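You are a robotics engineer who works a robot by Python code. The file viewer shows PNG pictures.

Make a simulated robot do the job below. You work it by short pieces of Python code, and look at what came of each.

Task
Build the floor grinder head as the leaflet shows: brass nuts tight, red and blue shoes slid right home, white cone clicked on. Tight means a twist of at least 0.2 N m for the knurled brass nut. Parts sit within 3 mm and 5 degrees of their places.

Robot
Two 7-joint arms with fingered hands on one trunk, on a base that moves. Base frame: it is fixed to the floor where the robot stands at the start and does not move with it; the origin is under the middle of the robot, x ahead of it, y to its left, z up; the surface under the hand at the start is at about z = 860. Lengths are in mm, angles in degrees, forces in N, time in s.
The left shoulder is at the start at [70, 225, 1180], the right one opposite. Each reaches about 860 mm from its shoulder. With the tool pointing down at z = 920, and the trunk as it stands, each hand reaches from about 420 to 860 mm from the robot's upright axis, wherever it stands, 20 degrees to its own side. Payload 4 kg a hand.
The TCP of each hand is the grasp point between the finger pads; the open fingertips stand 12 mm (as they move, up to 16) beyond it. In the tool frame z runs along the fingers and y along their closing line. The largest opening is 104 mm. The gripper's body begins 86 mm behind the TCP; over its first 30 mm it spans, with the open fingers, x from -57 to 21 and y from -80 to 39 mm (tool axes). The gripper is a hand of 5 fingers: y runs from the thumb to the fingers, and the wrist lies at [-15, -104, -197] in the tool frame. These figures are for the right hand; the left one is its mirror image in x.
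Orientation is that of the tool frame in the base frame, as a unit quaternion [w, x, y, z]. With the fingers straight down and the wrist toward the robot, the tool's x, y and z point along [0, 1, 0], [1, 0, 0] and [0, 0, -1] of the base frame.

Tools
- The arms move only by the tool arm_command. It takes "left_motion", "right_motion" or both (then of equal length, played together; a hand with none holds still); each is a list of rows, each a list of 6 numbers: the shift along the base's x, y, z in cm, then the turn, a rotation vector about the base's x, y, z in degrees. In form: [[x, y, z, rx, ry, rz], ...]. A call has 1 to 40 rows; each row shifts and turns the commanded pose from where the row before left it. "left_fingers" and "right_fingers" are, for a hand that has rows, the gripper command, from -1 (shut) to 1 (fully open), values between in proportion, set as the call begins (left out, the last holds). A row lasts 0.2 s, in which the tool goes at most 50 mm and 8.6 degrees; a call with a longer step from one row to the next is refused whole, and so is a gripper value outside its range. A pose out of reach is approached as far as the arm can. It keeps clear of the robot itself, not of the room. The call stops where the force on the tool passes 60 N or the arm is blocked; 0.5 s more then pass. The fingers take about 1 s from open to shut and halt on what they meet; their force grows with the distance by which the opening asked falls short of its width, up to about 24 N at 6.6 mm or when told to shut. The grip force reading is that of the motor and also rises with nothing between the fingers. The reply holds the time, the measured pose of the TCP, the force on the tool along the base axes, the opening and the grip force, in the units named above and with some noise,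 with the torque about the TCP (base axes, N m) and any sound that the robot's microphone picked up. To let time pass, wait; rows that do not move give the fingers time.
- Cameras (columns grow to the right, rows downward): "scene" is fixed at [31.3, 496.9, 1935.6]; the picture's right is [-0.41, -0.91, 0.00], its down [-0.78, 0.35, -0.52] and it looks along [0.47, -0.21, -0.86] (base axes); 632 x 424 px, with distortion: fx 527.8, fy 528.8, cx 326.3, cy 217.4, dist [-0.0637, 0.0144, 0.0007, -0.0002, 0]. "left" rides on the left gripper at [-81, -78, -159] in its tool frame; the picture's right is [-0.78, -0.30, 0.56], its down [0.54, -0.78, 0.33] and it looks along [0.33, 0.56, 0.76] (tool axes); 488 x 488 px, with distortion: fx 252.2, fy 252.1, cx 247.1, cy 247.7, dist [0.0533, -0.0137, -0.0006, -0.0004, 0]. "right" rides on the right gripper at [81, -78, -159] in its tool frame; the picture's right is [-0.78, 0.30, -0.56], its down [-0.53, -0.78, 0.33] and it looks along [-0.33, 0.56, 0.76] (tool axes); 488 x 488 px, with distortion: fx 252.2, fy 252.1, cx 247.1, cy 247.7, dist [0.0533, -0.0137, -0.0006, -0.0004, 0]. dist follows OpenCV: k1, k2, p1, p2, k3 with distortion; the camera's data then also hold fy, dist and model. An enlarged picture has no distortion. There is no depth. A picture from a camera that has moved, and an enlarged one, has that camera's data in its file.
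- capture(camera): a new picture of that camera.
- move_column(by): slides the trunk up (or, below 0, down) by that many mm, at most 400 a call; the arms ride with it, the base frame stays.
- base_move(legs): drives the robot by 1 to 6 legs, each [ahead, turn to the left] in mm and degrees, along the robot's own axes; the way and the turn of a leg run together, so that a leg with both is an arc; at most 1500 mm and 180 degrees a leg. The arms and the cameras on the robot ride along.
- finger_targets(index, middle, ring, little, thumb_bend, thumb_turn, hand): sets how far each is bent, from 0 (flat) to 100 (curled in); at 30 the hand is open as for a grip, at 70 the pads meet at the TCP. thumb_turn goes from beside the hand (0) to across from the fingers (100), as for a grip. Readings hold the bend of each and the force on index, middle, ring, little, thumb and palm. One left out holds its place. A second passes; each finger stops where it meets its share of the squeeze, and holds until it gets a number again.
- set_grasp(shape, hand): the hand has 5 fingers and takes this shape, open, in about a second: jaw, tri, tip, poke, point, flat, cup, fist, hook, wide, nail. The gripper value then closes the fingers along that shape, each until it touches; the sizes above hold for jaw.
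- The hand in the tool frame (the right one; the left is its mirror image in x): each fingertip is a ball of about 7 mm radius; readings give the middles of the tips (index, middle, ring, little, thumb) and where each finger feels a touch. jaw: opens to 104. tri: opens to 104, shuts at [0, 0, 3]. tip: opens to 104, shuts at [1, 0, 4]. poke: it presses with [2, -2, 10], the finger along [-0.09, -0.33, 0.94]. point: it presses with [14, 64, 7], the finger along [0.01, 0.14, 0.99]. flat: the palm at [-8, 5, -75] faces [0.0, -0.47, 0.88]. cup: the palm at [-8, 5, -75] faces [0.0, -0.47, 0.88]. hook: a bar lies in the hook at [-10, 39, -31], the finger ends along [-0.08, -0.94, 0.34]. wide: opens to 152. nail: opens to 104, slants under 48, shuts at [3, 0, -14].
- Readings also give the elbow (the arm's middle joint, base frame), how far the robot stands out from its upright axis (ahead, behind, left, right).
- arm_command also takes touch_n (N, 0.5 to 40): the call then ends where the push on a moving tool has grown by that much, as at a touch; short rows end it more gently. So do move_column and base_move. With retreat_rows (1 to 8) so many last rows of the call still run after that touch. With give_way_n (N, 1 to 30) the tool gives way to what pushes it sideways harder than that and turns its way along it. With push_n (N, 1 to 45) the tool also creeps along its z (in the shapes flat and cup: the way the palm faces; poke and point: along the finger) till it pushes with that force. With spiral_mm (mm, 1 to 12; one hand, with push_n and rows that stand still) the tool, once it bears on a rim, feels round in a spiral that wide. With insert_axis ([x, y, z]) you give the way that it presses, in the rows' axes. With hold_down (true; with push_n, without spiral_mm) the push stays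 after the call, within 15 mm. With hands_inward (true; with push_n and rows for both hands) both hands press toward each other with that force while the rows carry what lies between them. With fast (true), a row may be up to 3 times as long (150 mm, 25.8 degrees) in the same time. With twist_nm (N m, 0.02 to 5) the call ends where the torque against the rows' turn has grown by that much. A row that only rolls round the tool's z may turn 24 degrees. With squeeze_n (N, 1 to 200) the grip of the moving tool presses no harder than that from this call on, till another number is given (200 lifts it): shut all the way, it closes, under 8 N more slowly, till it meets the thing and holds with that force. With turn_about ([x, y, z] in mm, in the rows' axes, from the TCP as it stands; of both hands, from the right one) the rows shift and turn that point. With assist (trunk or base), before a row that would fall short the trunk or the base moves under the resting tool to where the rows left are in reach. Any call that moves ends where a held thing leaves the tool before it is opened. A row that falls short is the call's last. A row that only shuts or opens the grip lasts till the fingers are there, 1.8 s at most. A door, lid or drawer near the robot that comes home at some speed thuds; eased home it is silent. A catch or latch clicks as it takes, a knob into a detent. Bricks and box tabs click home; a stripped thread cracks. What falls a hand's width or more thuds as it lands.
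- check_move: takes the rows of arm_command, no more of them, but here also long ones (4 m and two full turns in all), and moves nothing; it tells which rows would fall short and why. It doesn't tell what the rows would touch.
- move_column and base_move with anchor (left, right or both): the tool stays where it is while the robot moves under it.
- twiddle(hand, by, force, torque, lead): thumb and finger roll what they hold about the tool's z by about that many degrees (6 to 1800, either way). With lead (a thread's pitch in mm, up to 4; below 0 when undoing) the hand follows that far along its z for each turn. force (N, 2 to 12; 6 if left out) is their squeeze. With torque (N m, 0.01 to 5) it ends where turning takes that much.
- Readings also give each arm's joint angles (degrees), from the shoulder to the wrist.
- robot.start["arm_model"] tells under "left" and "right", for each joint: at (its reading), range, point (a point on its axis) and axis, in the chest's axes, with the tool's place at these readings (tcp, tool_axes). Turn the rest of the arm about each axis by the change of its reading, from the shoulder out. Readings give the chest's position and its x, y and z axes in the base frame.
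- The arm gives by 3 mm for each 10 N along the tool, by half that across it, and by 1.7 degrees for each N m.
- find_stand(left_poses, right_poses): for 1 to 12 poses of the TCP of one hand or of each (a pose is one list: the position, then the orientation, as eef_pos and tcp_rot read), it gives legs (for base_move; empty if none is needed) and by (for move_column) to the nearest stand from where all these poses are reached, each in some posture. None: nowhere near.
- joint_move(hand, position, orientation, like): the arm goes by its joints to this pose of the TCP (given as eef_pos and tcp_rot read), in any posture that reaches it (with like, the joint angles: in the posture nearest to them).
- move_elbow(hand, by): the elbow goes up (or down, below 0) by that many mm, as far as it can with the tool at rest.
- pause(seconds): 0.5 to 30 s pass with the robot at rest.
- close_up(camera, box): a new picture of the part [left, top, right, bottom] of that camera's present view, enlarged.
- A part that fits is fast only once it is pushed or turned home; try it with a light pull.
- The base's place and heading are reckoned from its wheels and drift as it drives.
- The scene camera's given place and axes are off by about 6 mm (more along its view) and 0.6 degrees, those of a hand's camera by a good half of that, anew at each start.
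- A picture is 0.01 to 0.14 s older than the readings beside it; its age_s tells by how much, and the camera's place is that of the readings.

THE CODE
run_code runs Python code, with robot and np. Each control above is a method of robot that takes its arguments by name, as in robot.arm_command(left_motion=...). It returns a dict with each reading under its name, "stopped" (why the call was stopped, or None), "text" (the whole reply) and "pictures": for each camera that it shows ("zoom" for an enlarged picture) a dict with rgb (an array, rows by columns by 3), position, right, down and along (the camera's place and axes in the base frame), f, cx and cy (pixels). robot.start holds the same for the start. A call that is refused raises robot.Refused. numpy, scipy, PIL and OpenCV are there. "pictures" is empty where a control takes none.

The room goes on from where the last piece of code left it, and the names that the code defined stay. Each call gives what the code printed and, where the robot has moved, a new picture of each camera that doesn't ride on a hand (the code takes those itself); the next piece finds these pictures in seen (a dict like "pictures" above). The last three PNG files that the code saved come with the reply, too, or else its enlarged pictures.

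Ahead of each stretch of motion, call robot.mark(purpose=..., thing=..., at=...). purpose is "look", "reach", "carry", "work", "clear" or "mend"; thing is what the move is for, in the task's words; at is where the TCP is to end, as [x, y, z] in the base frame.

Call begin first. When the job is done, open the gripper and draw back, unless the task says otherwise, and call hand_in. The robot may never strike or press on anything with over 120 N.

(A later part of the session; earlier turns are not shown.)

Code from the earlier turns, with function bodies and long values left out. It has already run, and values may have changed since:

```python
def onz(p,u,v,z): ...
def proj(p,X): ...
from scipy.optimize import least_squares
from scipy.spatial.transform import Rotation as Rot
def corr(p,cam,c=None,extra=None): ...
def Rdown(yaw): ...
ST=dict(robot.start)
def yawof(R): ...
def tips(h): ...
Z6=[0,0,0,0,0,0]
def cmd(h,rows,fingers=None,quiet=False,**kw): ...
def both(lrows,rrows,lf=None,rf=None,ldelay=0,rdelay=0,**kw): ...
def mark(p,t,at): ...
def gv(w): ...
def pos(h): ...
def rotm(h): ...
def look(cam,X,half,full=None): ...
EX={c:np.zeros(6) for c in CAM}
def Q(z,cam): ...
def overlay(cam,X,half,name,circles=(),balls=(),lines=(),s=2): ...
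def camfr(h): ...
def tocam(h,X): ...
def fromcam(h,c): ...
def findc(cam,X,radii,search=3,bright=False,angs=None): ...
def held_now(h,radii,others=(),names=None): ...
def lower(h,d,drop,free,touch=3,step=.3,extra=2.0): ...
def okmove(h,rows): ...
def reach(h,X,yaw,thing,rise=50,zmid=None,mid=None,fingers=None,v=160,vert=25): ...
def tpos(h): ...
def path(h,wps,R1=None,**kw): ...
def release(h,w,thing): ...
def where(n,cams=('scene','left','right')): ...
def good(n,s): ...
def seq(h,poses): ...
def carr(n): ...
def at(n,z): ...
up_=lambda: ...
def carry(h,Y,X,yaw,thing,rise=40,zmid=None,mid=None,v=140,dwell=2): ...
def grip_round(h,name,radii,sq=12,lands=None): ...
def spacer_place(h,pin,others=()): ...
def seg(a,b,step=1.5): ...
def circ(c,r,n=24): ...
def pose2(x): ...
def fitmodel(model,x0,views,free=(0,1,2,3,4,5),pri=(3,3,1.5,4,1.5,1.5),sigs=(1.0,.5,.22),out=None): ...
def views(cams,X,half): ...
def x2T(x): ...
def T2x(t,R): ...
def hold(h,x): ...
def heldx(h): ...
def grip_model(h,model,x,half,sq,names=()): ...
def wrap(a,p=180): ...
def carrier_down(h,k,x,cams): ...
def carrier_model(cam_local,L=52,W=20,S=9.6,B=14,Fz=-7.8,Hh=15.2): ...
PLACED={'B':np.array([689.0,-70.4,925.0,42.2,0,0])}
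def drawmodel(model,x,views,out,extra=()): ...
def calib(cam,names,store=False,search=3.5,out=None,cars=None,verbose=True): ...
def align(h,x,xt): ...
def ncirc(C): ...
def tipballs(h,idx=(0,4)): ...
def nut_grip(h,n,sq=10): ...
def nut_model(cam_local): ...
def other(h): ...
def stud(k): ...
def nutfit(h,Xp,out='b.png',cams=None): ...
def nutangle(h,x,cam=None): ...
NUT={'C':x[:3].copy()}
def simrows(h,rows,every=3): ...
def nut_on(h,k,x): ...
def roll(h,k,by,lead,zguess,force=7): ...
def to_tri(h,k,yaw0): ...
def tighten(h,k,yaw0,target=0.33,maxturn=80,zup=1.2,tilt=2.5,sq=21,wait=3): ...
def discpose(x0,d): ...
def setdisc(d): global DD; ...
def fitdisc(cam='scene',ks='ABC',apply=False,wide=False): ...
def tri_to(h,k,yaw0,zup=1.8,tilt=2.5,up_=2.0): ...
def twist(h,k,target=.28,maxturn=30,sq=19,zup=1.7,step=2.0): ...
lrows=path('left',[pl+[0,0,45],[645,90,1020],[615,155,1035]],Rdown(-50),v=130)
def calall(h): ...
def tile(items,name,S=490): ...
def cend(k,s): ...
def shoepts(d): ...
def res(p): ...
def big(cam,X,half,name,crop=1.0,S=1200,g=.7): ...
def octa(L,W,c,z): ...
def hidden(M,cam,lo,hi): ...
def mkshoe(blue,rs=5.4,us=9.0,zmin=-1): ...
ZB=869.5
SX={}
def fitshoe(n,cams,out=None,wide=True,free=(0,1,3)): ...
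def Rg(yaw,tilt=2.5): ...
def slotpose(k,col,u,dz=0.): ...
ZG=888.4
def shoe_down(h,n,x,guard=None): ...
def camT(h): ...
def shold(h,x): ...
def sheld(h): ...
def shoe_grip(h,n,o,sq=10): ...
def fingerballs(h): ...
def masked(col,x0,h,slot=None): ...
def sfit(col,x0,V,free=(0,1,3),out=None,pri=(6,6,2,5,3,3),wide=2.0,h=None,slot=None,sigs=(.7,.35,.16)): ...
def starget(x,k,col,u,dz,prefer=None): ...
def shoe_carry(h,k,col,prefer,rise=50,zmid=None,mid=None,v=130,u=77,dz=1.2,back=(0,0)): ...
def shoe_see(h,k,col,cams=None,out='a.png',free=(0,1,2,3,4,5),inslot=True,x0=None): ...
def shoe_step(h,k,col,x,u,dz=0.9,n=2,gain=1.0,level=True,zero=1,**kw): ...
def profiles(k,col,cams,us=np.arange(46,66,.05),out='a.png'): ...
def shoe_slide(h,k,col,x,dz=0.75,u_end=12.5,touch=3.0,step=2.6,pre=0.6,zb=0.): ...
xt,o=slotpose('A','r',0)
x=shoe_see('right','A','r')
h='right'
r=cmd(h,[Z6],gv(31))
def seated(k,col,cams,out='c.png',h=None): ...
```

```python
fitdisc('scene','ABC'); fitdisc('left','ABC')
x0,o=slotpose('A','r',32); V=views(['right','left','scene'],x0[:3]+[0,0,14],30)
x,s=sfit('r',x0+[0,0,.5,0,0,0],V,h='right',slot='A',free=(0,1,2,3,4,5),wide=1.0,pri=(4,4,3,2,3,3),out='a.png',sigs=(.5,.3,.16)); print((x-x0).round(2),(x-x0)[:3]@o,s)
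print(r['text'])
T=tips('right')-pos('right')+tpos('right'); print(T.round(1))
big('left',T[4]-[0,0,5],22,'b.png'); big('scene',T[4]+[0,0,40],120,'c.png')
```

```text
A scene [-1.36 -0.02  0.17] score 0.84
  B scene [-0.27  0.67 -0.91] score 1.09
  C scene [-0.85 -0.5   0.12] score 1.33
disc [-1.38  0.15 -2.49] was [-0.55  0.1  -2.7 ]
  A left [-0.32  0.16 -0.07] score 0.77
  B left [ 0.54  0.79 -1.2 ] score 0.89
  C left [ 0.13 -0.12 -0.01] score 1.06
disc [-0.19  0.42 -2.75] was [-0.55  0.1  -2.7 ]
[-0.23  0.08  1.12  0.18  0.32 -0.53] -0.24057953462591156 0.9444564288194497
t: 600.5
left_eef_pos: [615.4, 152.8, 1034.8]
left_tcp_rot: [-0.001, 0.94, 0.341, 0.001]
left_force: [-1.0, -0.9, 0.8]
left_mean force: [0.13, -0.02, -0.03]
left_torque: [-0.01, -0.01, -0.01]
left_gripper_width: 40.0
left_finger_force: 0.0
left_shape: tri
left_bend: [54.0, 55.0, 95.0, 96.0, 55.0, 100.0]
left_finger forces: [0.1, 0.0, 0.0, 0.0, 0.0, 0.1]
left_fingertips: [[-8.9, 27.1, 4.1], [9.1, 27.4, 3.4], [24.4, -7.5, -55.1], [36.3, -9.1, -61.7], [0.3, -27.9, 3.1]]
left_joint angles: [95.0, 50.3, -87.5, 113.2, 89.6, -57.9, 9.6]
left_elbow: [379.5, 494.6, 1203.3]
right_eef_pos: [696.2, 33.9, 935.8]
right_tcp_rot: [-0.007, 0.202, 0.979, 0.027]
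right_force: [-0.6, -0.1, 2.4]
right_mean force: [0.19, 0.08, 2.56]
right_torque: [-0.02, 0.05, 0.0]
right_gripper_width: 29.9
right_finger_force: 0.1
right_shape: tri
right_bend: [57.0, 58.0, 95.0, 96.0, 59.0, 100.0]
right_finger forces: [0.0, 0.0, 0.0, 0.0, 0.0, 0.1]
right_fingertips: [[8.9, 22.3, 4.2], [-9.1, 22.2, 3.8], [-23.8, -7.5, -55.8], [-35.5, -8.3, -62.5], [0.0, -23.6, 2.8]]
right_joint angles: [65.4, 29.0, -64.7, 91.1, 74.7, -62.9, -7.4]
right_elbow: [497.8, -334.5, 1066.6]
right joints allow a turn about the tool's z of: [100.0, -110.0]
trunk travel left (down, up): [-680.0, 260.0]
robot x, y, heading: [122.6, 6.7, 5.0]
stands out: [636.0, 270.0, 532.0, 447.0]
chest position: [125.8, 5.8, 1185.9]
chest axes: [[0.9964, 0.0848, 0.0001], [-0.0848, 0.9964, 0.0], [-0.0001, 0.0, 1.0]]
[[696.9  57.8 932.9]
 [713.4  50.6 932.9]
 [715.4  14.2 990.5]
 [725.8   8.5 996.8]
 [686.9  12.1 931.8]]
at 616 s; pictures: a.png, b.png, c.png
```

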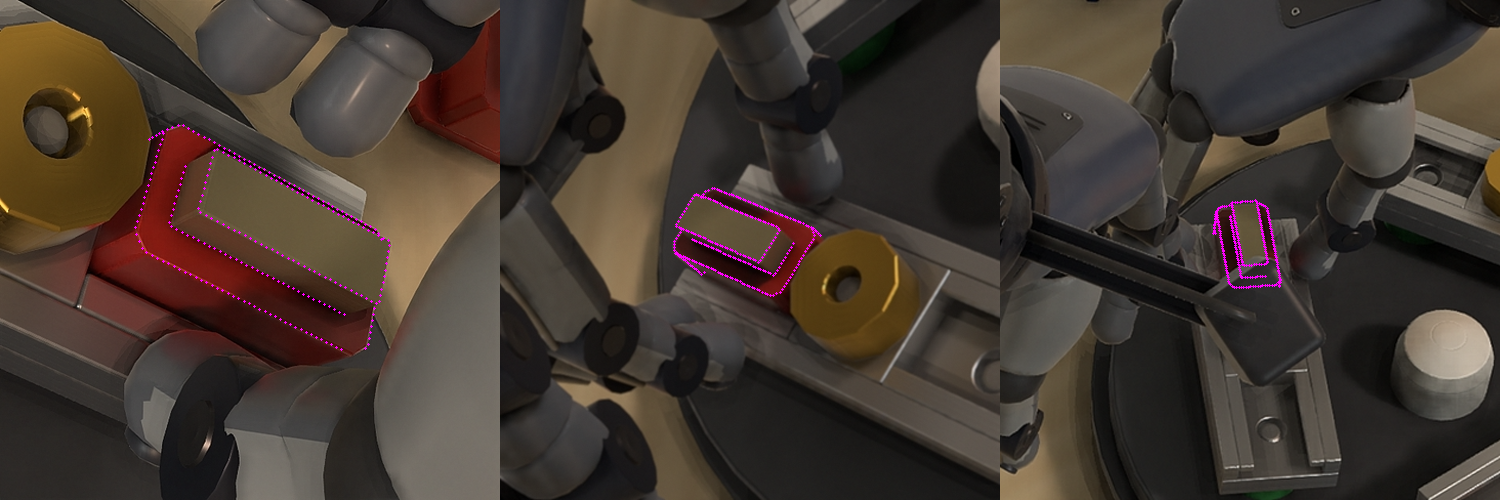

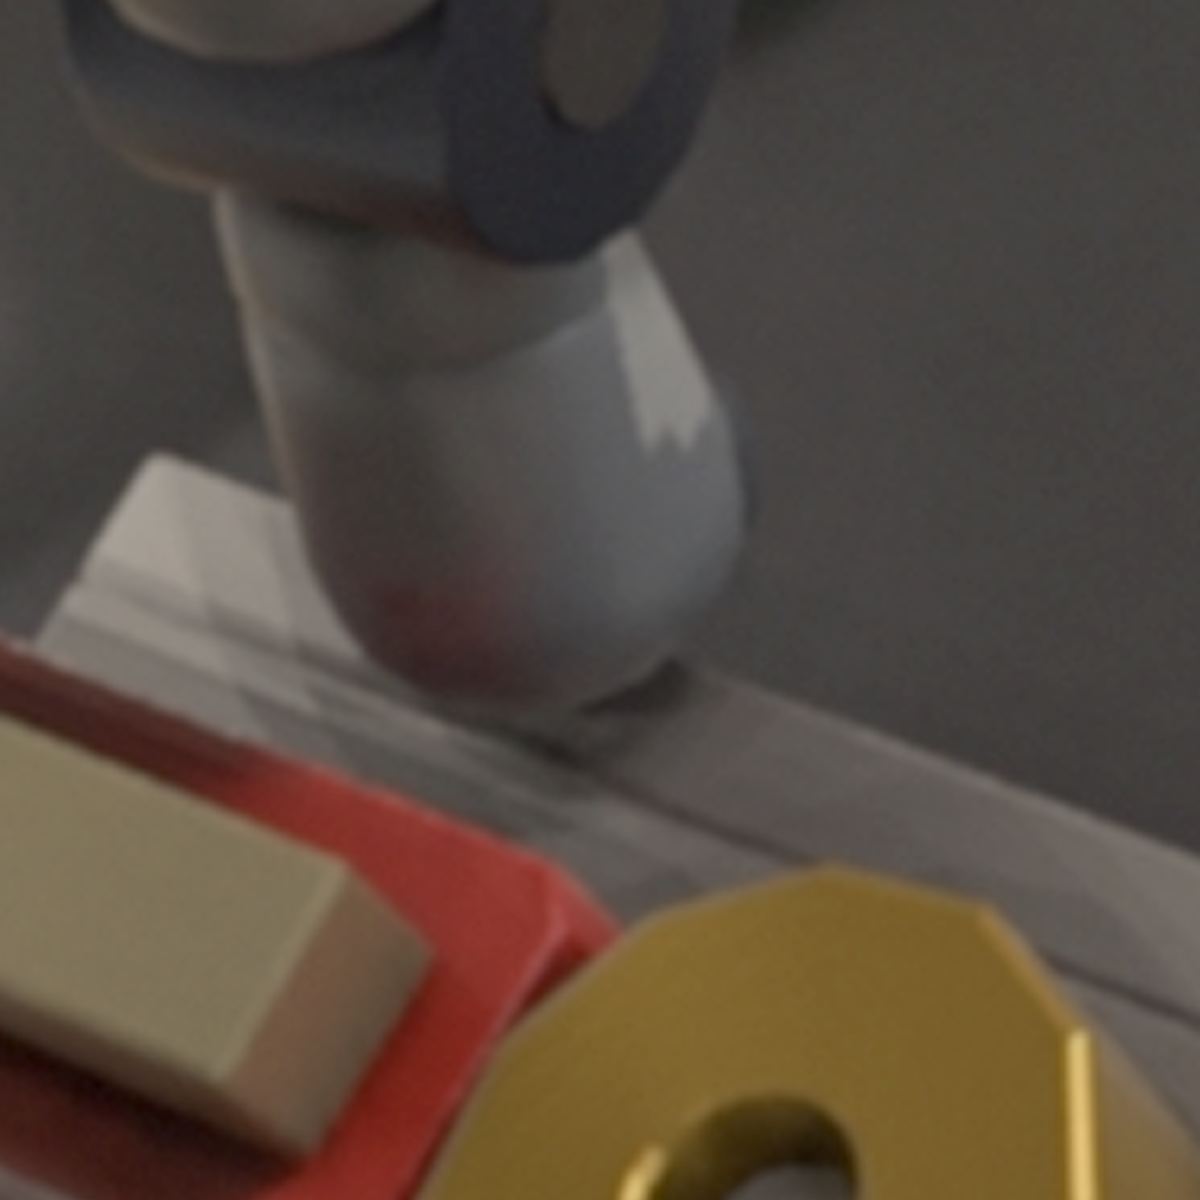

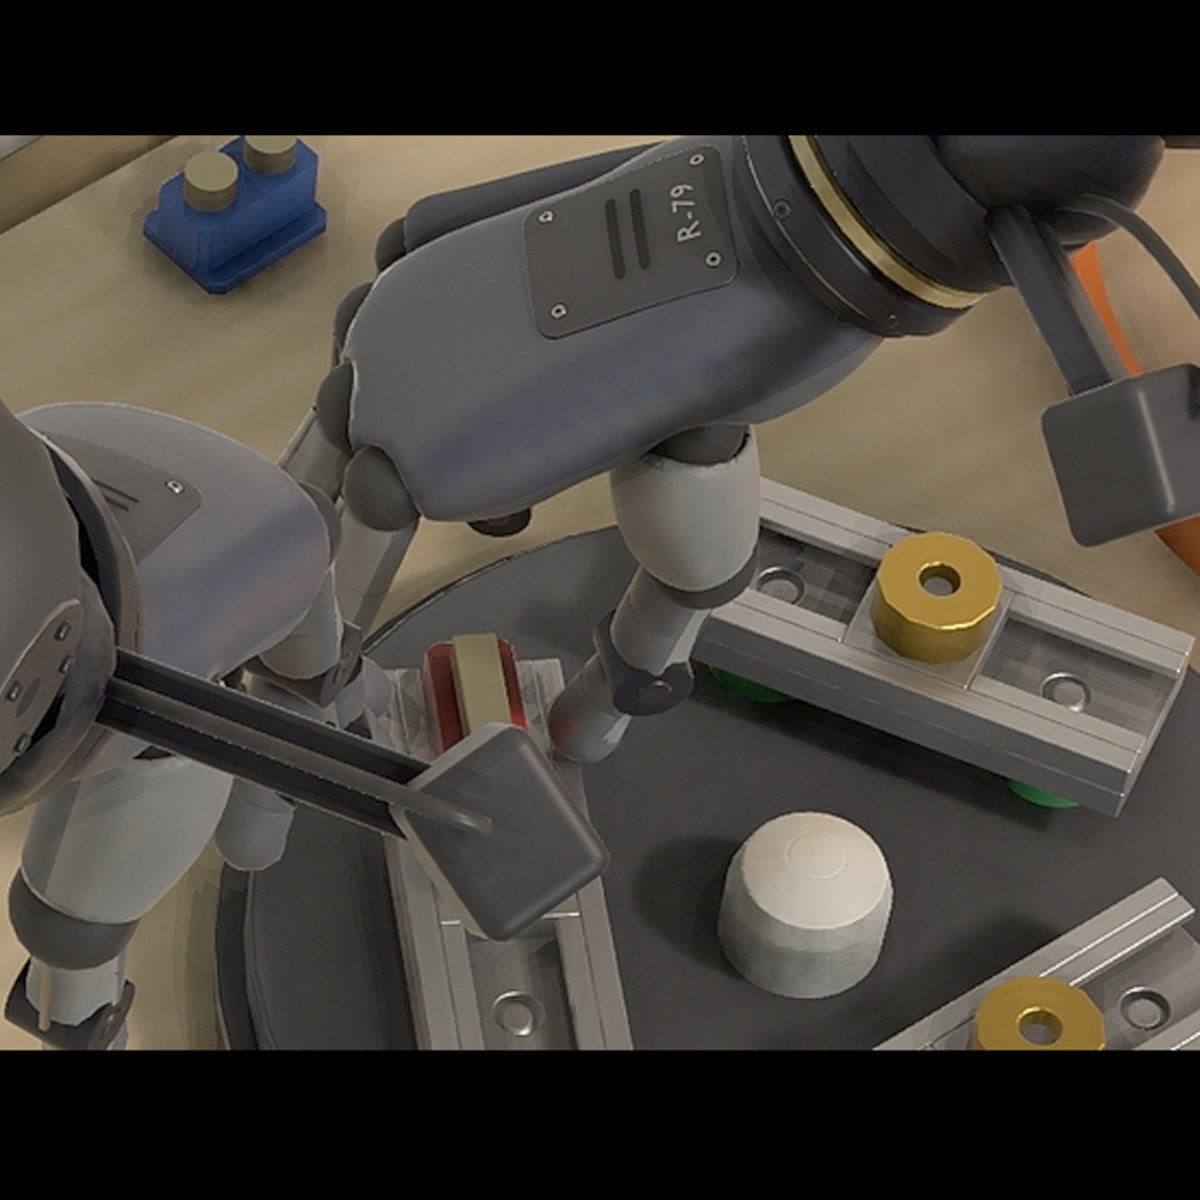

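```python
h='right'
print('left',seq('left',[((545,290,1020),-38),((526,318.5,925),-20.6),((526,318.5,888),-20.6),((526,318.5,950),-20.6),((625,-122,940),-51),((662,-92,937),-51)]))
print('right',seq('right',[((798,90,920),-15.4),((798,90,888),-15.4),((566,44,940),9.6),((574,0,937),9.6)]))
X=SX['r2'][:3]*[1,1,0]+[0,0,ZG+30]
mark('reach','red shoe',X)
p0=pos(h); rrows=path(h,[p0+[0,0,32],[755,58,978],X+[-3,-2,25],X],Rg(SX['r2'][3]-90),v=70,w=32,rfrac=(.17,.85)); okmove(h,rrows)
lrows=path('left',[[545,290,1025]],Rg(-38),v=110); okmove('left',lrows); print(len(rrows),len(lrows))
r=both(lrows,rrows+[Z6],rf=gv(33))
calall(h)
x,s=sfit('r',SX['r2'],views([h],SX['r2'][:3]+[0,0,12],26),h=h,out='a.png'); print(x.round(2),s)
overlay('scene',np.array([645,-21,910.]),160,'b.png'); overlay('left',np.array([567,30,920.]),120,'c.png')
```

```text
left left hand would fall short: row 6 (row 6: the arm would meet the other arm; short by 35.0 mm and 0.0 degrees; the last pose is in reach with the trunk moved by 50.0 mm; with assist the robot looks for a place from which the rows are in reach)
right right hand would fall short: row 1, 2, 3 (row 1: the arm would meet the other arm; short by 6.0 mm and 4.0 degrees; another posture of the arm reaches the last pose; with assist the robot looks for a place from which the rows are in reach)
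Traceback (most recent call last):
  File "code136", line 7, in <module>
    p0=pos(h); rrows=path(h,[p0+[0,0,32],[755,58,978],X+[-3,-2,25],X],Rg(SX['r2'][3]-90),v=70,w=32,rfrac=(.17,.85)); okmove(h,rrows)
                                                                                                                     ~~~~~~^^^^^^^^^
  File "code47", line 3, in okmove
    if not t.startswith('every row is in reach'): raise Exception(t)
                                                  ^^^^^^^^^^^^^^^^^^
Exception: right hand would fall short: row 17, 18, 19 (row 17: the arm would meet the other arm; short by 6.0 mm and 0.0 degrees; the last pose is in reach with the trunk moved by -50.0 mm; with assist the robot looks for a place from which the rows are in reach)
right fingertips at the last pose, as now bent (base frame): [[822.0, 93.0, 916.0], [817.0, 75.0, 916.0], [782.0, 70.0, 973.0], [778.0, 59.0, 980.0], [774.0, 97.0, 914.0]]
at 619 s; pictures: scene
```

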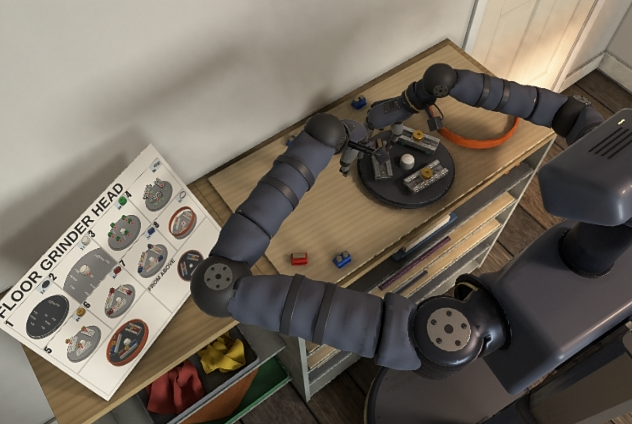

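```python
def okboth(l,r_,ld=0,rd=0):
    l=[Z6]*ld+l; r_=[Z6]*rd+r_; N=max(len(l),len(r_))
    t=robot.check_move(left_motion=l+[Z6]*(N-len(l)),right_motion=r_+[Z6]*(N-len(r_)))['text']
    if not t.startswith('every row is in reach'): raise Exception(t)
h='right'
p0=pos(h); rrows=path(h,[p0+[0,0,32],[755,58,978],X+[-3,-2,25],X],Rg(SX['r2'][3]-90),v=70,w=32,rfrac=(.17,.85))
lrows=path('left',[[545,290,1025]],Rg(-38),v=100); okboth(lrows,rrows); print(len(rrows),len(lrows))
r=both(lrows,rrows+[Z6],rf=gv(33))
calall(h)
x,s=sfit('r',SX['r2'],views([h],SX['r2'][:3]+[0,0,12],26),h=h,out='a.png'); print(x.round(2),s)
overlay('scene',np.array([645,-21,910.]),160,'b.png'); overlay('left',np.array([567,30,920.]),120,'c.png')
```

```text
19 8
t 626.1 stopped None
  left [ 542.7  289.4 1023. ] yaw -38.2 z [ 0.028 -0.024] F [0.6, -0.1, 0.1] T [0.01, -0.03, -0.05] w 40.0 ff [0.0, 0.0, 0.0, 0.0, 0.0, 0.0] q [ 92  80 -85 127  91 -56   5]
  right [798.4  90.4 917.5] yaw -15.2 z [ 0.04  -0.013] F [0.3, 0.3, 0.3] T [-0.01, -0.03, -0.02] w 31.3 ff [0.0, 0.0, 0.1, 0.1, 0.1, 0.0] q [ 72  -1 -72  61  27 -87  77]
  right calib B(0.74) [-2.05  0.45 -0.24  0.02  0.04 -0.07]
  left calib A(1.03) C(0.94) [ 0.09  0.28  1.02  0.07 -0.15 -0.07]
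[796.61  89.08 869.5   74.14   0.     0.  ] 0.9099196386098144
at 626 s; pictures: scene, a.png, b.png, c.png
```

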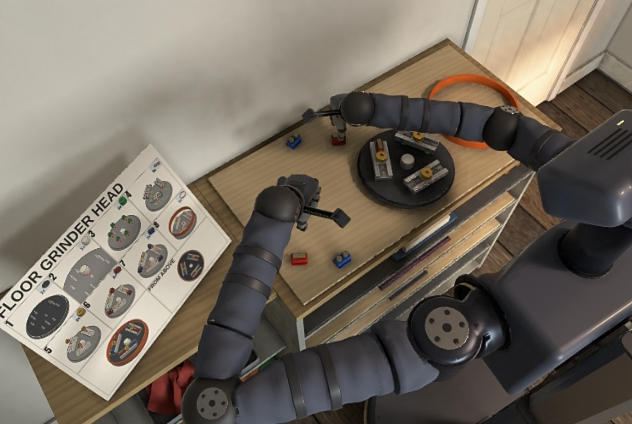

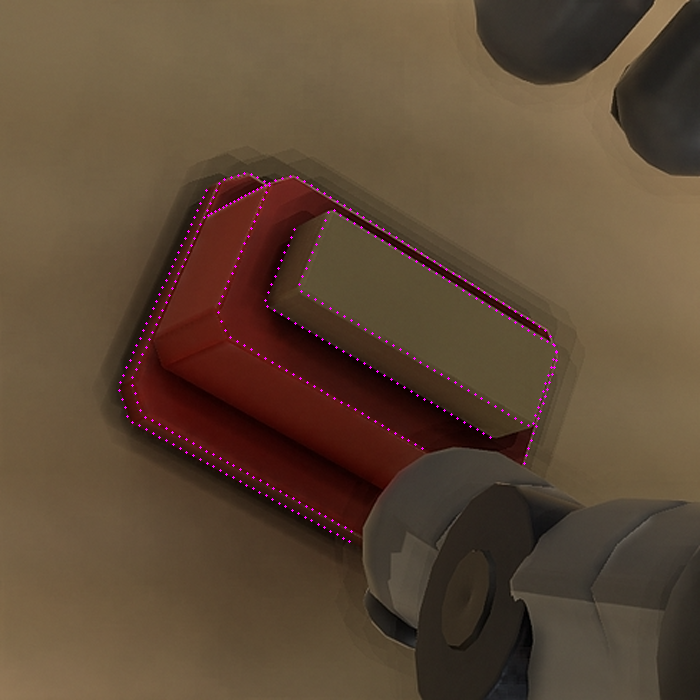

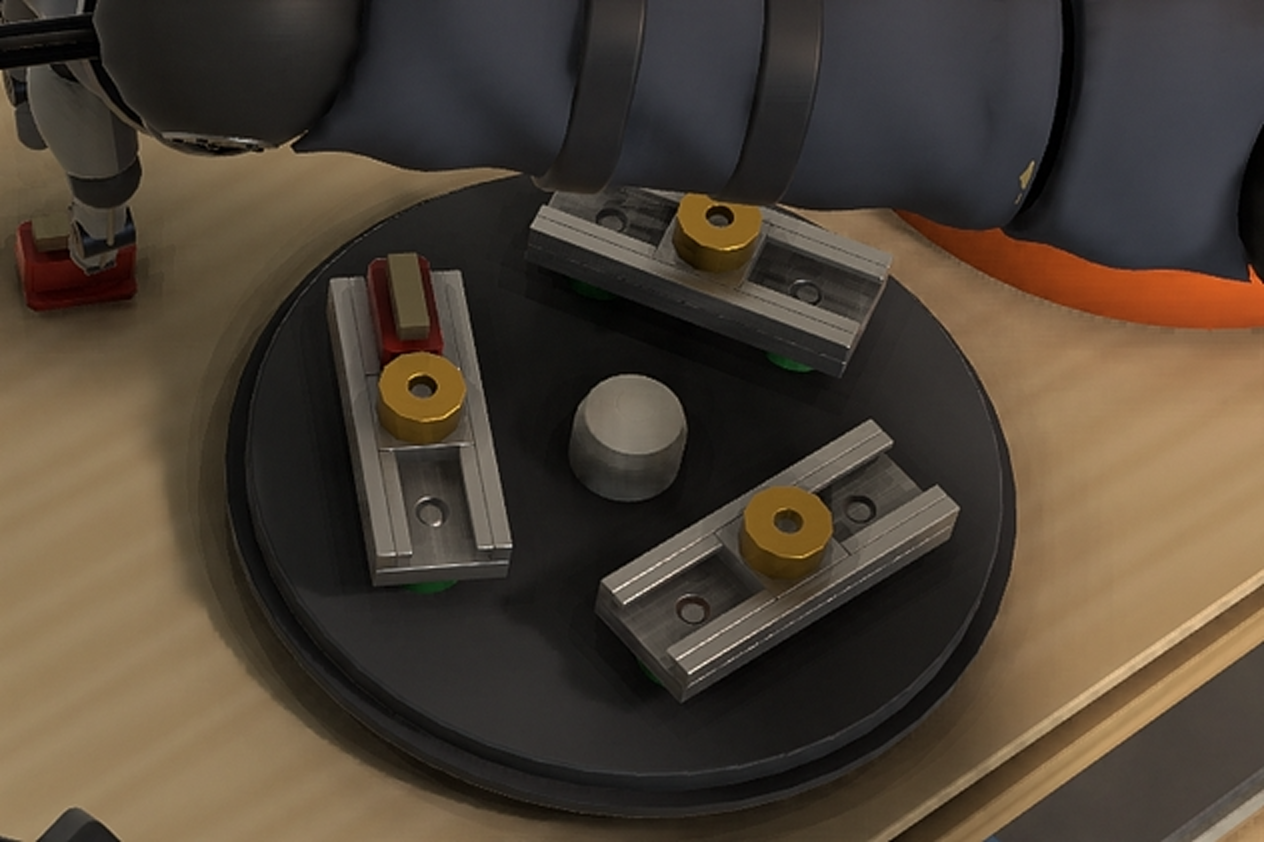

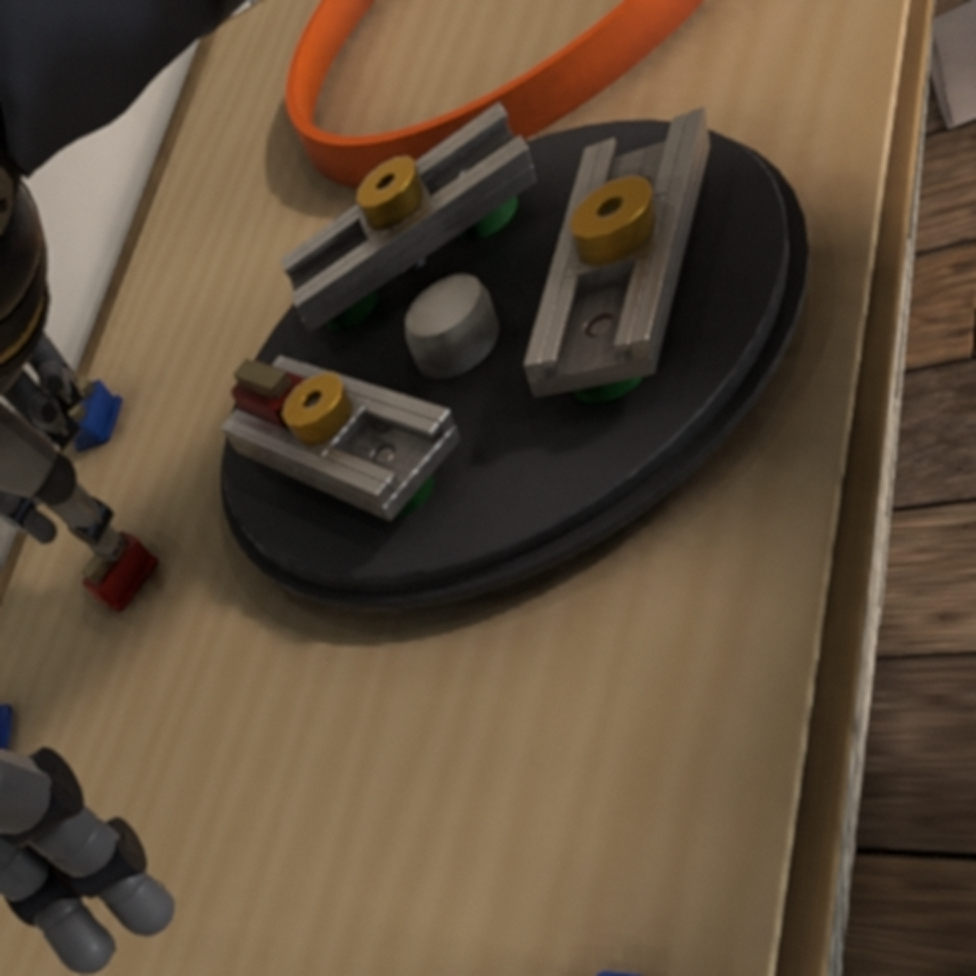

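```python
SEATED=[('A','r')]
def carrier_masked(k):
    """carrier edges without those that nut and seated shoes hide"""
    boxes=[((-12,-12,0),(12,12,12))]
    for kk,col in SEATED:
        if kk==k:
            s=np.sign(slotpose(k,col,0)[1]@pose2(PLACED[k])[:,0]); a,b=sorted((14*s,50*s)); boxes+=[((a,-9.9,-8),(b,9.9,10)),((a+2,-5.5,0),(b-2,5.5,17))]
    def model(cam):
        M,T=carrier_model(cam); keep=np.ones(len(M),bool)
        for lo,hi in boxes: keep&=~hidden(M+[0,0,.05],cam,lo,hi)
        return M[keep],T[keep]
    return model
for k in 'ABC':
    for cam in ('scene','left'):
        V=views([cam],PLACED[k][:3],60); xc,s=fitmodel(carrier_masked(k),PLACED[k],V,free=(0,1,3),sigs=(1.,.5,.22),pri=(8,8,1,5,1,1)); print(k,cam,(xc-PLACED[k])[[0,1,3]].round(2),round(s,2))
seated('A','r',['scene','left'],out='b.png')
```

```text
A scene [-1.21 -0.09  0.21] 1.43
A left [-0.46  0.1   0.07] 1.21
B scene [ 0.08  0.91 -1.03] 1.1
B left [ 0.81  1.27 -1.39] 1.04
C scene [-0.81 -0.49  0.12] 1.46
C left [0.14 0.06 0.01] 1.05
A r ['scene', 'left'] short of home -0.13 lat -0.13 yaw 0.1 score 0.95
at 626 s; pictures: b.png
```

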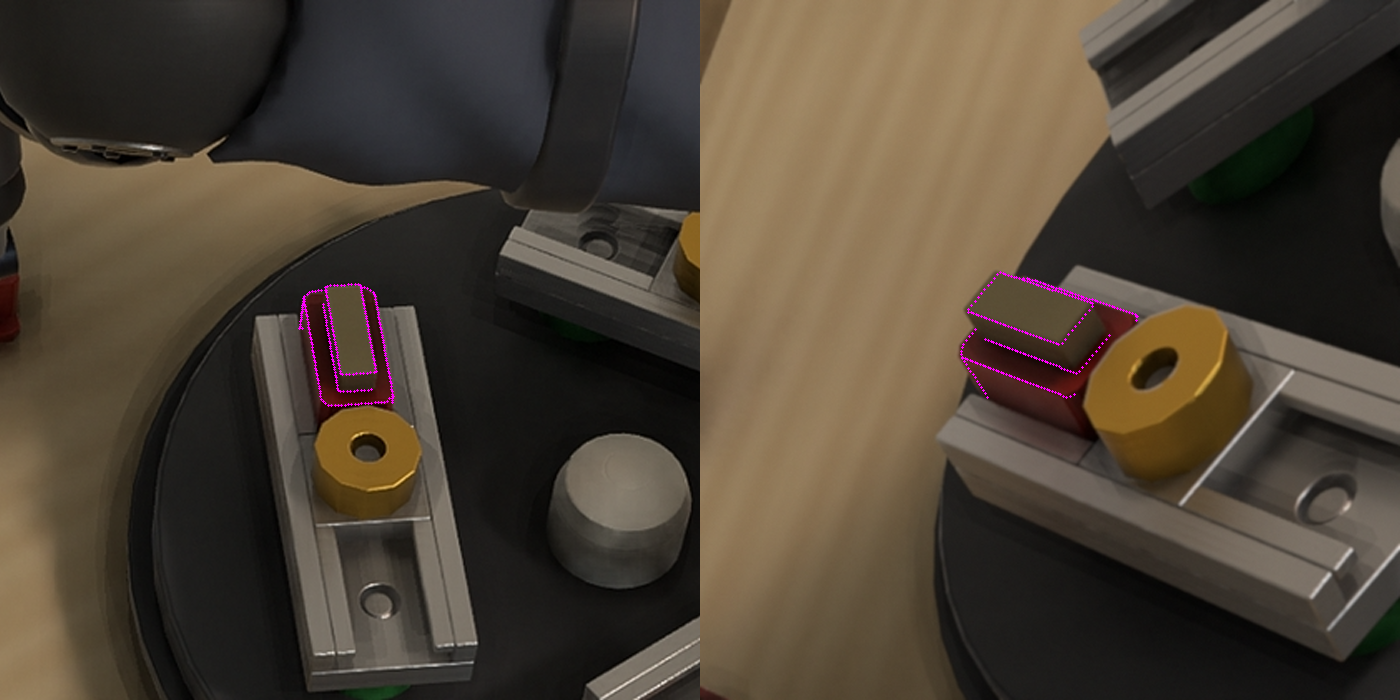

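```python
V=views(['left','scene','right'],PLACED['B'][:3],60)
drawmodel(carrier_masked('B'),PLACED['B'],V[:2],'a.png')
xc,s=fitmodel(carrier_masked('B'),PLACED['B'],V[:2],free=(0,1,2,3,4,5),sigs=(1.,.5,.22),pri=(8,8,3,5,3,3),out='b.png'); print((xc-PLACED['B']).round(2),s)
big('left',PLACED['B'][:3]-[0,0,8],62,'c.png')
xn,s=fitmodel(nut_model,np.array([*NUT['B'],0,0,0]),views(['left','scene'],NUT['B'],25),free=(0,1),pri=(3,3,2,1,4,4)); print('nut',(xn[:3]-NUT['B']).round(2))
for k in 'AC':
    xn,s=fitmodel(nut_model,np.array([*NUT[k],0,0,0]),views(['left','scene'],NUT[k],25),free=(0,1),pri=(3,3,2,1,4,4)); print('nut',k,(xn[:3]-NUT[k]).round(2))
```

```text
[ 0.27  0.97  0.01 -0.36 -0.71 -0.2 ] 1.0304167239882611
nut [-0.7   0.07  0.  ]
nut A [-0.86 -0.52  0.  ]
nut C [-1.22 -0.63  0.  ]
at 626 s; pictures: a.png, b.png, c.png
```

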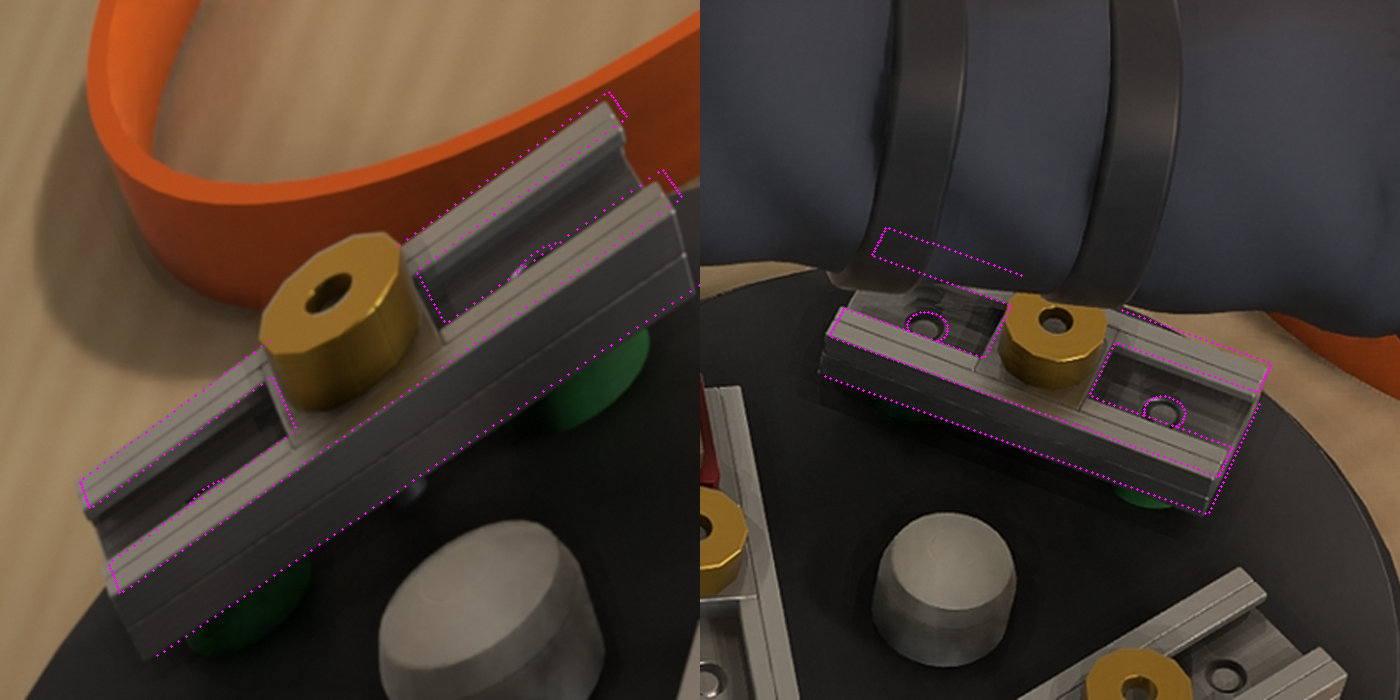

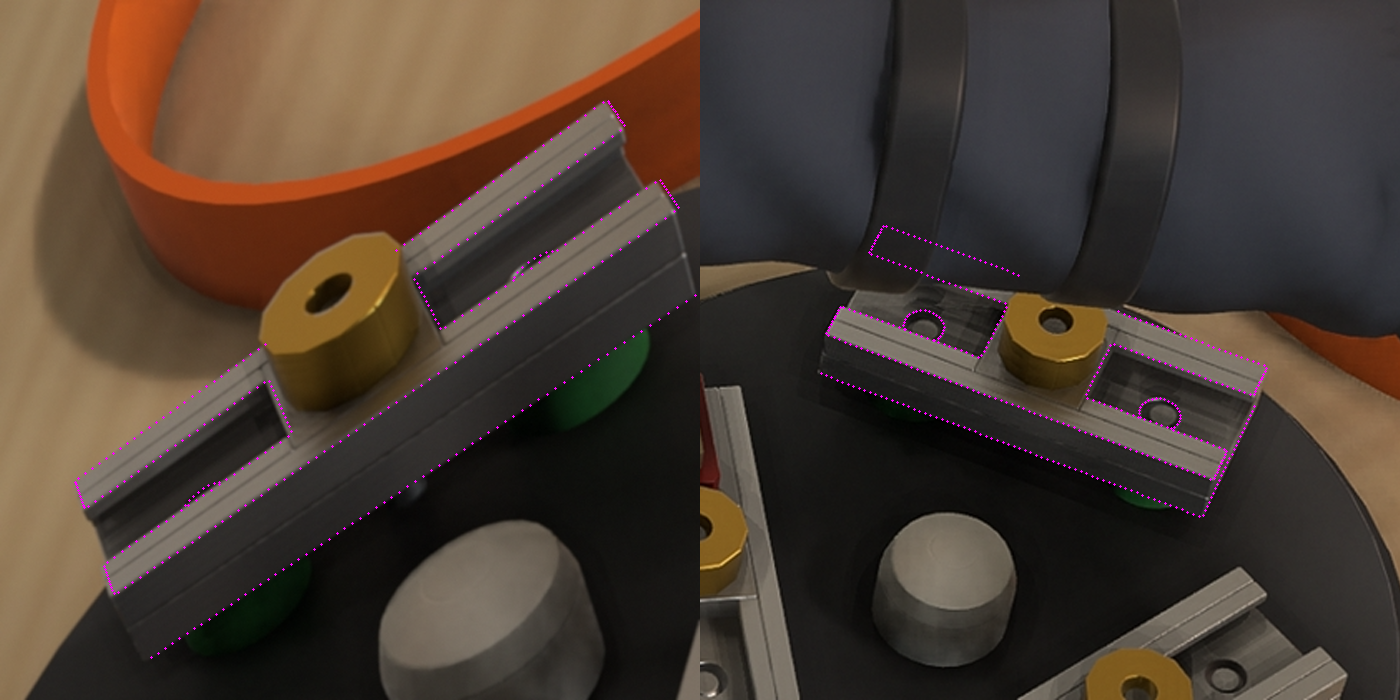

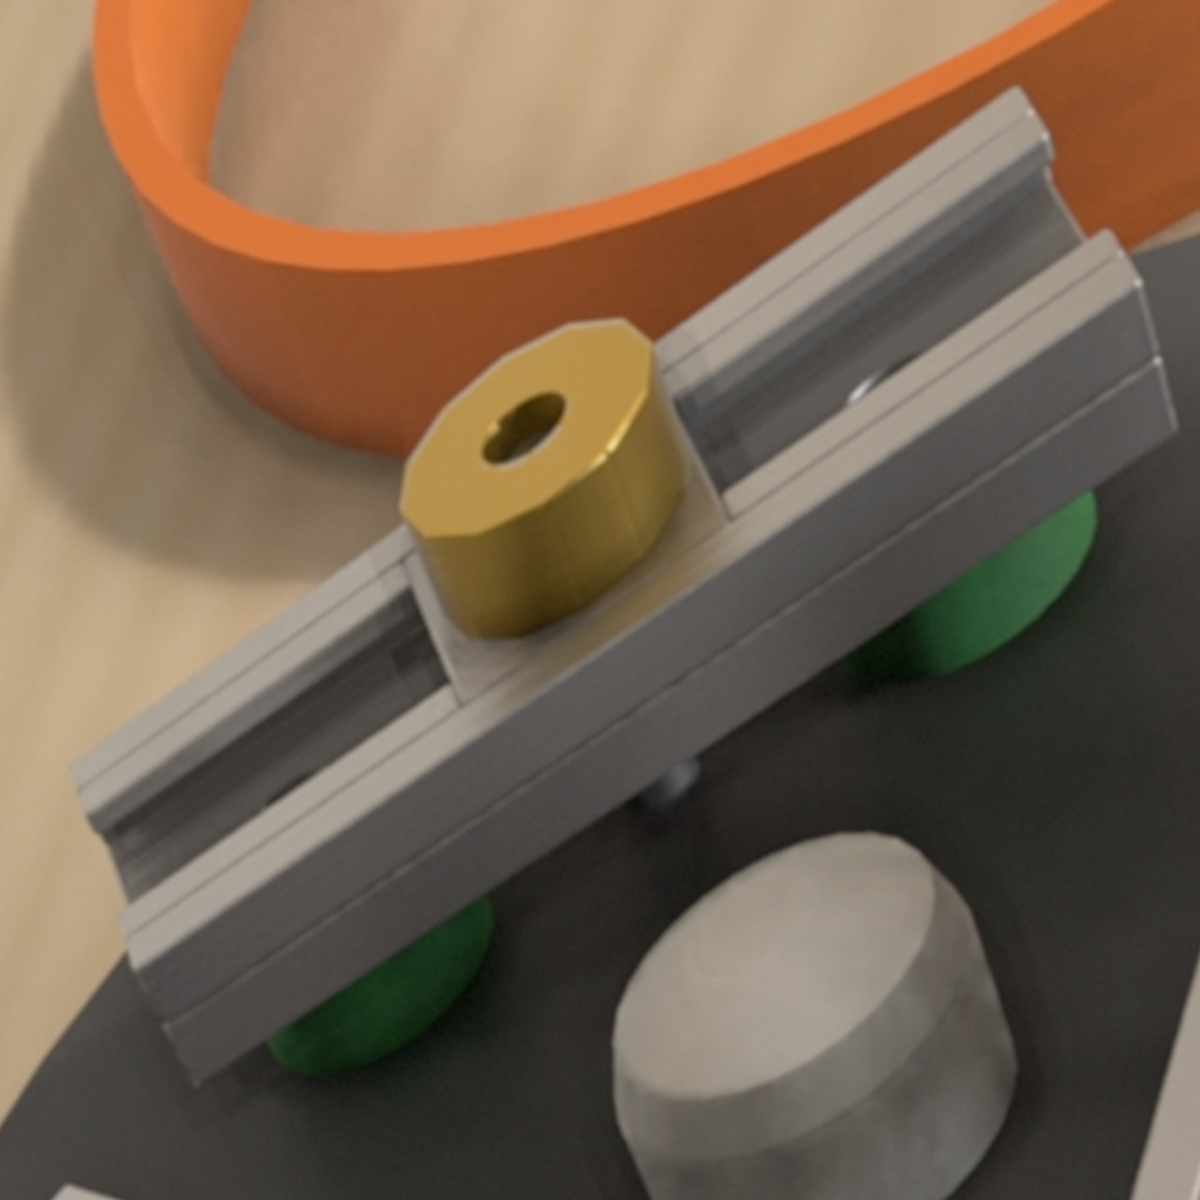

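```python
def refresh(cam='scene',ks='ABC',smin=1.0):
    for k in ks:
        V=views([cam],PLACED[k][:3],60)
        if not V: continue
        xc,s=fitmodel(carrier_masked(k),PLACED[k],V,free=(0,1,3),sigs=(1.,.5,.22),pri=(8,8,1,5,1,1)); d=xc-PLACED[k]
        ok=s>smin and np.hypot(*d[:2])<4 and abs(d[3])<3; print('  refresh',k,cam,d[[0,1,3]].round(2),round(s,2),'' if ok else 'not taken')
        if ok: PLACED[k]=xc
def calib(cam,names=(),cars=None,verbose=True,shoes=(),**kw):
    L=[]; used=[]; EX[cam]=np.zeros(6)
    def solve():
        def res(x): return np.concatenate([(onz(corr(z,cam,extra=x),*uv,X[2])-X)[:2]/sg for z,uv,X,sg in L]+[x/np.array([1,1,.8,.12,.12,.12])])
        s=least_squares(res,np.zeros(6),loss='soft_l1'); EX[cam]=s.x; return np.abs(res(s.x)[:-6]).max()*.2 if L else 0
    for k in (sorted(PLACED,key=lambda k:np.linalg.norm(PLACED[k][:2]-pos(cam)[:2])) if cars is None else cars):
        x0=PLACED[k]; z=look(cam,x0[:3],56)
        if z is None: continue
        q=Q(z,cam); x,s=fitmodel(carrier_masked(k),x0,[q],free=(0,1,3),sigs=(1.2,.5,.22),pri=(3,3,1,1,1,1))
        if s>.8 and np.hypot(*(x-x0)[:2])<4 and abs(x[3]-x0[3])<1.2:
            for u in(-25,25): L.append((z,proj(q,x[:3]+pose2(x)@[u,0,0])[0],x0[:3]+pose2(x0)@[u,0,0],.25))
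            used.append('%s(%.2f)'%(k,s)); solve()
    e=solve()
    if verbose: print(cam,'calib',' '.join(used),'ex',EX[cam].round(2),'max res %.2f'%e)
    return used
def calall(h):
    for c in (h,other(h)): calib(c)
refresh()
ZG=887.9; h='right'; calall(h)
x,s=sfit('r',SX['r2'],views([h],SX['r2'][:3]+[0,0,12],26),h=h); print(x.round(2),s)
def shoe_down(h,n,x,guard=None):
    SX[n]=x.copy(); X=x[:3]*[1,1,0]+[0,0,ZG]; mark('reach',{'r':'red shoe','b':'blue shoe'}[n[0]],X)
    p=tpos(h); d=X-p; yw=yawof(rotm(h)); yw+=((x[3]+90-yw)+90)%180-90
    rows=path(h,[p+[d[0]*.9,d[1]*.9,d[2]*.45],X],Rg(yw),v=34,rfrac=(0,.6)); okmove(h,rows)
    r=cmd(h,rows+[Z6],**({'touch_n':guard} if guard else {})); calib(h)
    x,s=sfit(n[0],SX[n],views([h],SX[n][:3]+[0,0,12],26),out='a.png',wide=1.5,h=h)
    o=Rdown(yawof(rotm(h))).T@(x[:3]-tpos(h)); print(x.round(2),'score %.2f'%s,'shoe from TCP',o.round(1),'dyaw %.1f'%((x[3]-yawof(rotm(h)))%180-90)); SX[n]=x.copy()
    return x,o
def shoe_grip(h,n,o,sq=9):
    if abs(o[0])>3 or abs(o[1])>2.5 or abs(o[2]-(ZG-ZB))>2.2: raise Exception('not centred')
    z0=tpos(h)[2]; r=cmd(h,[Z6]*4,-1,squeeze_n=sq)
    if ST[h+'_finger forces'][4]<sq*.6: r=cmd(h,[Z6]*3)
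    calib(h); EX[h][2]+=(z0+tpos(h)[2]+ZG)/3-tpos(h)[2]
    x,s=sfit(n[0],SX[n],views([h],SX[n][:3]+[0,0,12],26),free=(0,1,3),wide=1.2,h=h,out='b.png')
    o=Rdown(yawof(rotm(h))).T@(x[:3]-tpos(h)); print(x.round(2),'score %.2f'%s,'shoe from TCP',o.round(1),'tips z',((tips(h)-pos(h)+tpos(h))[[0,1,4],2]-ZB).round(1))
    shold(h,x); return x
x,o=shoe_down(h,'r2',x)
x=shoe_grip(h,'r2',o)
```

```text
refresh A scene [-1.21 -0.09  0.2 ] 1.43 
  refresh B scene [ 0.09  0.91 -1.04] 1.11 
  refresh C scene [-0.81 -0.49  0.12] 1.46 
right calib B(0.85) ex [-1.46  0.7  -0.25  0.04  0.03 -0.1 ] max res 0.11
left calib A(1.19) C(1.10) B(1.06) ex [-0.55  0.31  0.75 -0.05 -0.05 -0.02] max res 0.19
[797.18  89.4  869.5   74.12   0.     0.  ] 0.9088305843982158
t 627.6 stopped None
  right [799.2  87.2 889. ] yaw -15.6 z [ 0.049 -0.017] F [-0.9, 0.0, -0.8] T [-0.03, 0.0, -0.01] w 31.3 ff [0.2, 0.1, 0.0, 0.1, 0.1, 0.0] q [ 70  -1 -75  60  26 -84  79]
right calib  ex [0. 0. 0. 0. 0. 0.] max res 0.00
[798.05  88.75 869.5   74.31   0.     0.  ] score 0.88 shoe from TCP [ 1.2 -1.5 19.5] dyaw -0.0
t 629.6 stopped None
  right [799.4  87.3 888.7] yaw -15.7 z [ 0.048 -0.017] F [-0.8, 0.0, 0.0] T [0.01, -0.02, 0.01] w 12.2 ff [4.6, 4.0, 0.0, 0.0, 8.4, 0.0] q [ 70  -1 -75  59  26 -84  79]
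  | left_mean force: [-0.04, -0.11, -0.13]
  | right_mean force: [0.08, -0.1, -0.04]
  | right_touch: [[7.9, 6.6, 4.0], [-8.8, 8.2, 3.7], -, -, [0.1, -10.1, 3.0]]
right calib  ex [0. 0. 0. 0. 0. 0.] max res 0.00
[798.88  89.26 869.5   75.2    0.     0.  ] score 0.89 shoe from TCP [ 1.7 -1.  19. ] tips z [15.1 16.  15. ]
at 630 s; pictures: scene, a.png, b.png
```

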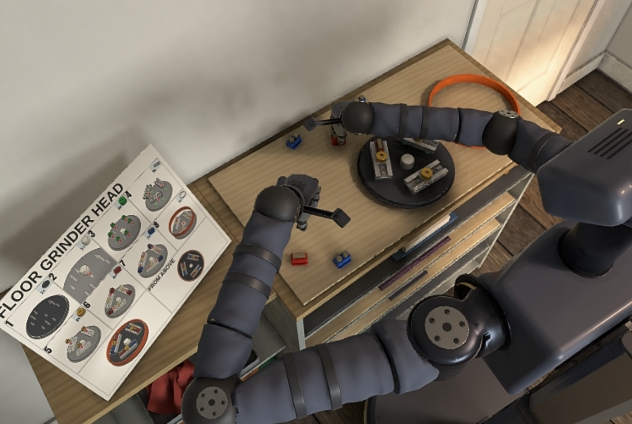

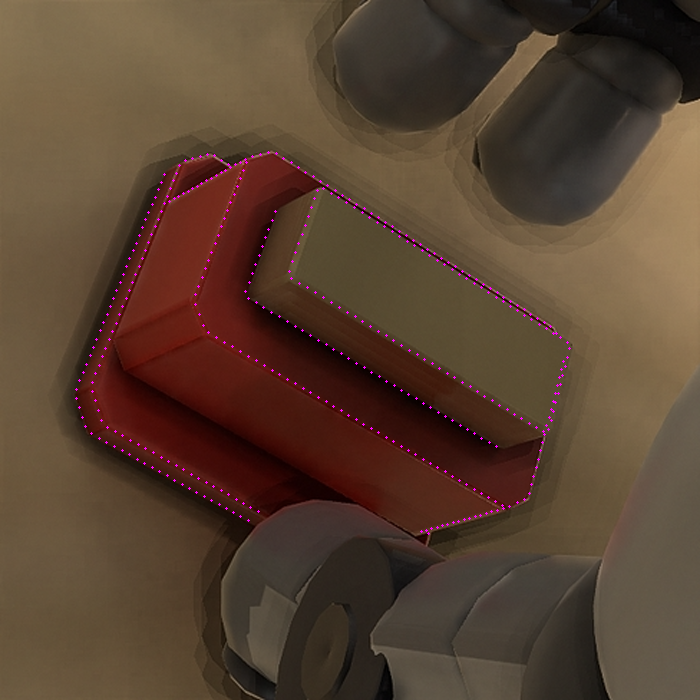

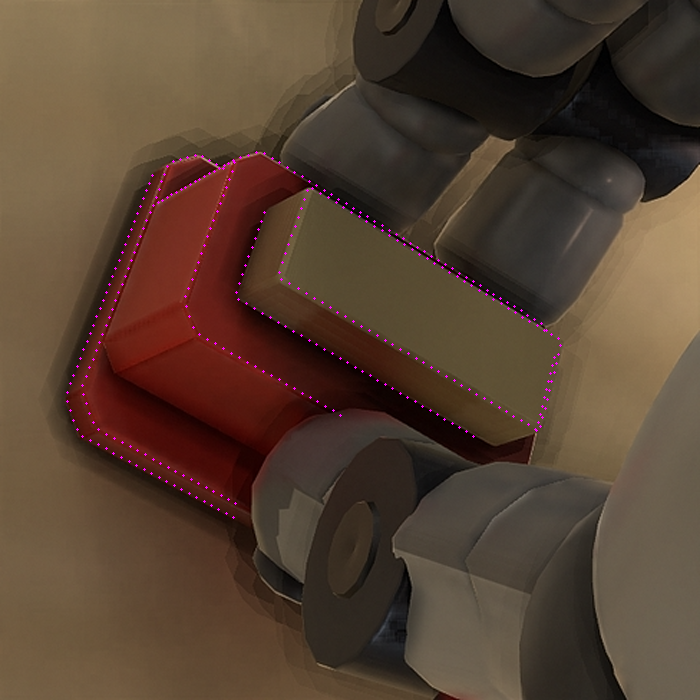

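```python
def shoe_carry(h,k,col,prefer,rise=50,zmid=None,mid=None,v=120,u=76.5,dz=.6,back=(0,0),run=True):
    x=sheld(h); xt,o=starget(x,k,col,u,dz,prefer); d,rv=align(h,x,xt); p0=tpos(h); H=p0+d
    R1=Rot.from_rotvec(rv,degrees=True).as_matrix()@rotm(h); mark('carry',{'r':'red shoe','b':'blue shoe'}[col],H)
    m=(p0+H)/2 if mid is None else np.array([*mid,0.]); m[2]=zmid or H[2]+38
    wps=[p0+[*back,rise],m,H+o*15+[0,0,13],H+o*5+[0,0,1],H]
    rows=path(h,wps,R1,v=v,rfrac=(.1,.78)); print(len(rows),'rows, turn',rv.round(1))
    if not run: return rows
    okmove(h,rows); return cmd(h,rows+[Z6]*2)
def shoe_see(h,k,col,cams=None,out='a.png',free=(0,1,2,3,4,5),x0=None,cal=True):
    if cal: calall(h)
    x0=sheld(h) if x0 is None else x0
    V=views(cams or [h,other(h)],x0[:3]+[0,0,12],30)
    x,s=sfit(col,x0,V,h=h,slot=k,free=free,wide=0,pri=(2,2,1.5,2,1.5,1.5),out=out,sigs=(.5,.3,.16))
    xt,o=starget(x,k,col,0,0); lat=np.cross([0,0,1],o); R=pose2(x); ax=R[:,0]*np.sign(R[:,0]@o)
    nose=x[:3]-ax*18; tail=x[:3]+ax*18; f=lambda p:((p-xt[:3])@np.stack([o,lat,[0,0,1]],1)).round(2)
    print('score %.2f'%s,'moved in hand',(x-x0).round(1),'| nose u,lat,z',f(nose),'tail',f(tail),'yaw err %.1f roll %.1f'%(x[3]-xt[3],x[5]),'TCP above foot %.1f'%(tpos(h)[2]-x[2]))
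    return x
r=shoe_carry('right','C','r',25,rise=55,mid=(660,108),zmid=975)
x=shoe_see('right','C','r')
x2=shoe_see('right','C','r',cams=['right','scene'],out='b.png',cal=False)
```

```text
14 rows, turn [-0.  -0.  24.5]
t 633.0 stopped None
  right [564.5  41.7 937.2] yaw 8.5 z [0.041 0.007] F [0.1, 0.1, -1.5] T [-0.01, -0.03, -0.04] w 12.2 ff [4.3, 4.0, 0.0, 0.0, 8.4, 0.1] q [  69   22  -82  125   34 -102   88]
  | left_mean force: [-0.29, -0.32, 0.07]
  | right_mean force: [-0.19, -0.32, -0.94]
  | right_touch: [[8.1, 7.5, 4.0], [-9.0, 8.3, 4.5], -, -, [0.1, -10.0, 2.9]]
right calib A(0.95) ex [ 0.03  0.52 -0.05  0.02 -0.    0.02] max res 0.02
left calib A(1.17) ex [ 0.27 -0.45  0.27 -0.05 -0.03 -0.01] max res 0.06
score 0.96 moved in hand [-0.  -0.1 -0.6  0.5  0.6  0.7] | nose u,lat,z [59.53  2.31  0.34] tail [95.53  2.41  0.13] yaw err 0.2 roll 1.2 TCP above foot 19.6
score 1.01 moved in hand [-0.3 -0.  -0.1  0.4  0.8  0.7] | nose u,lat,z [59.67  2.57  0.87] tail [95.67  2.64  0.52] yaw err 0.1 roll 1.2 TCP above foot 19.1
at 633 s; pictures: scene, a.png, b.png
```

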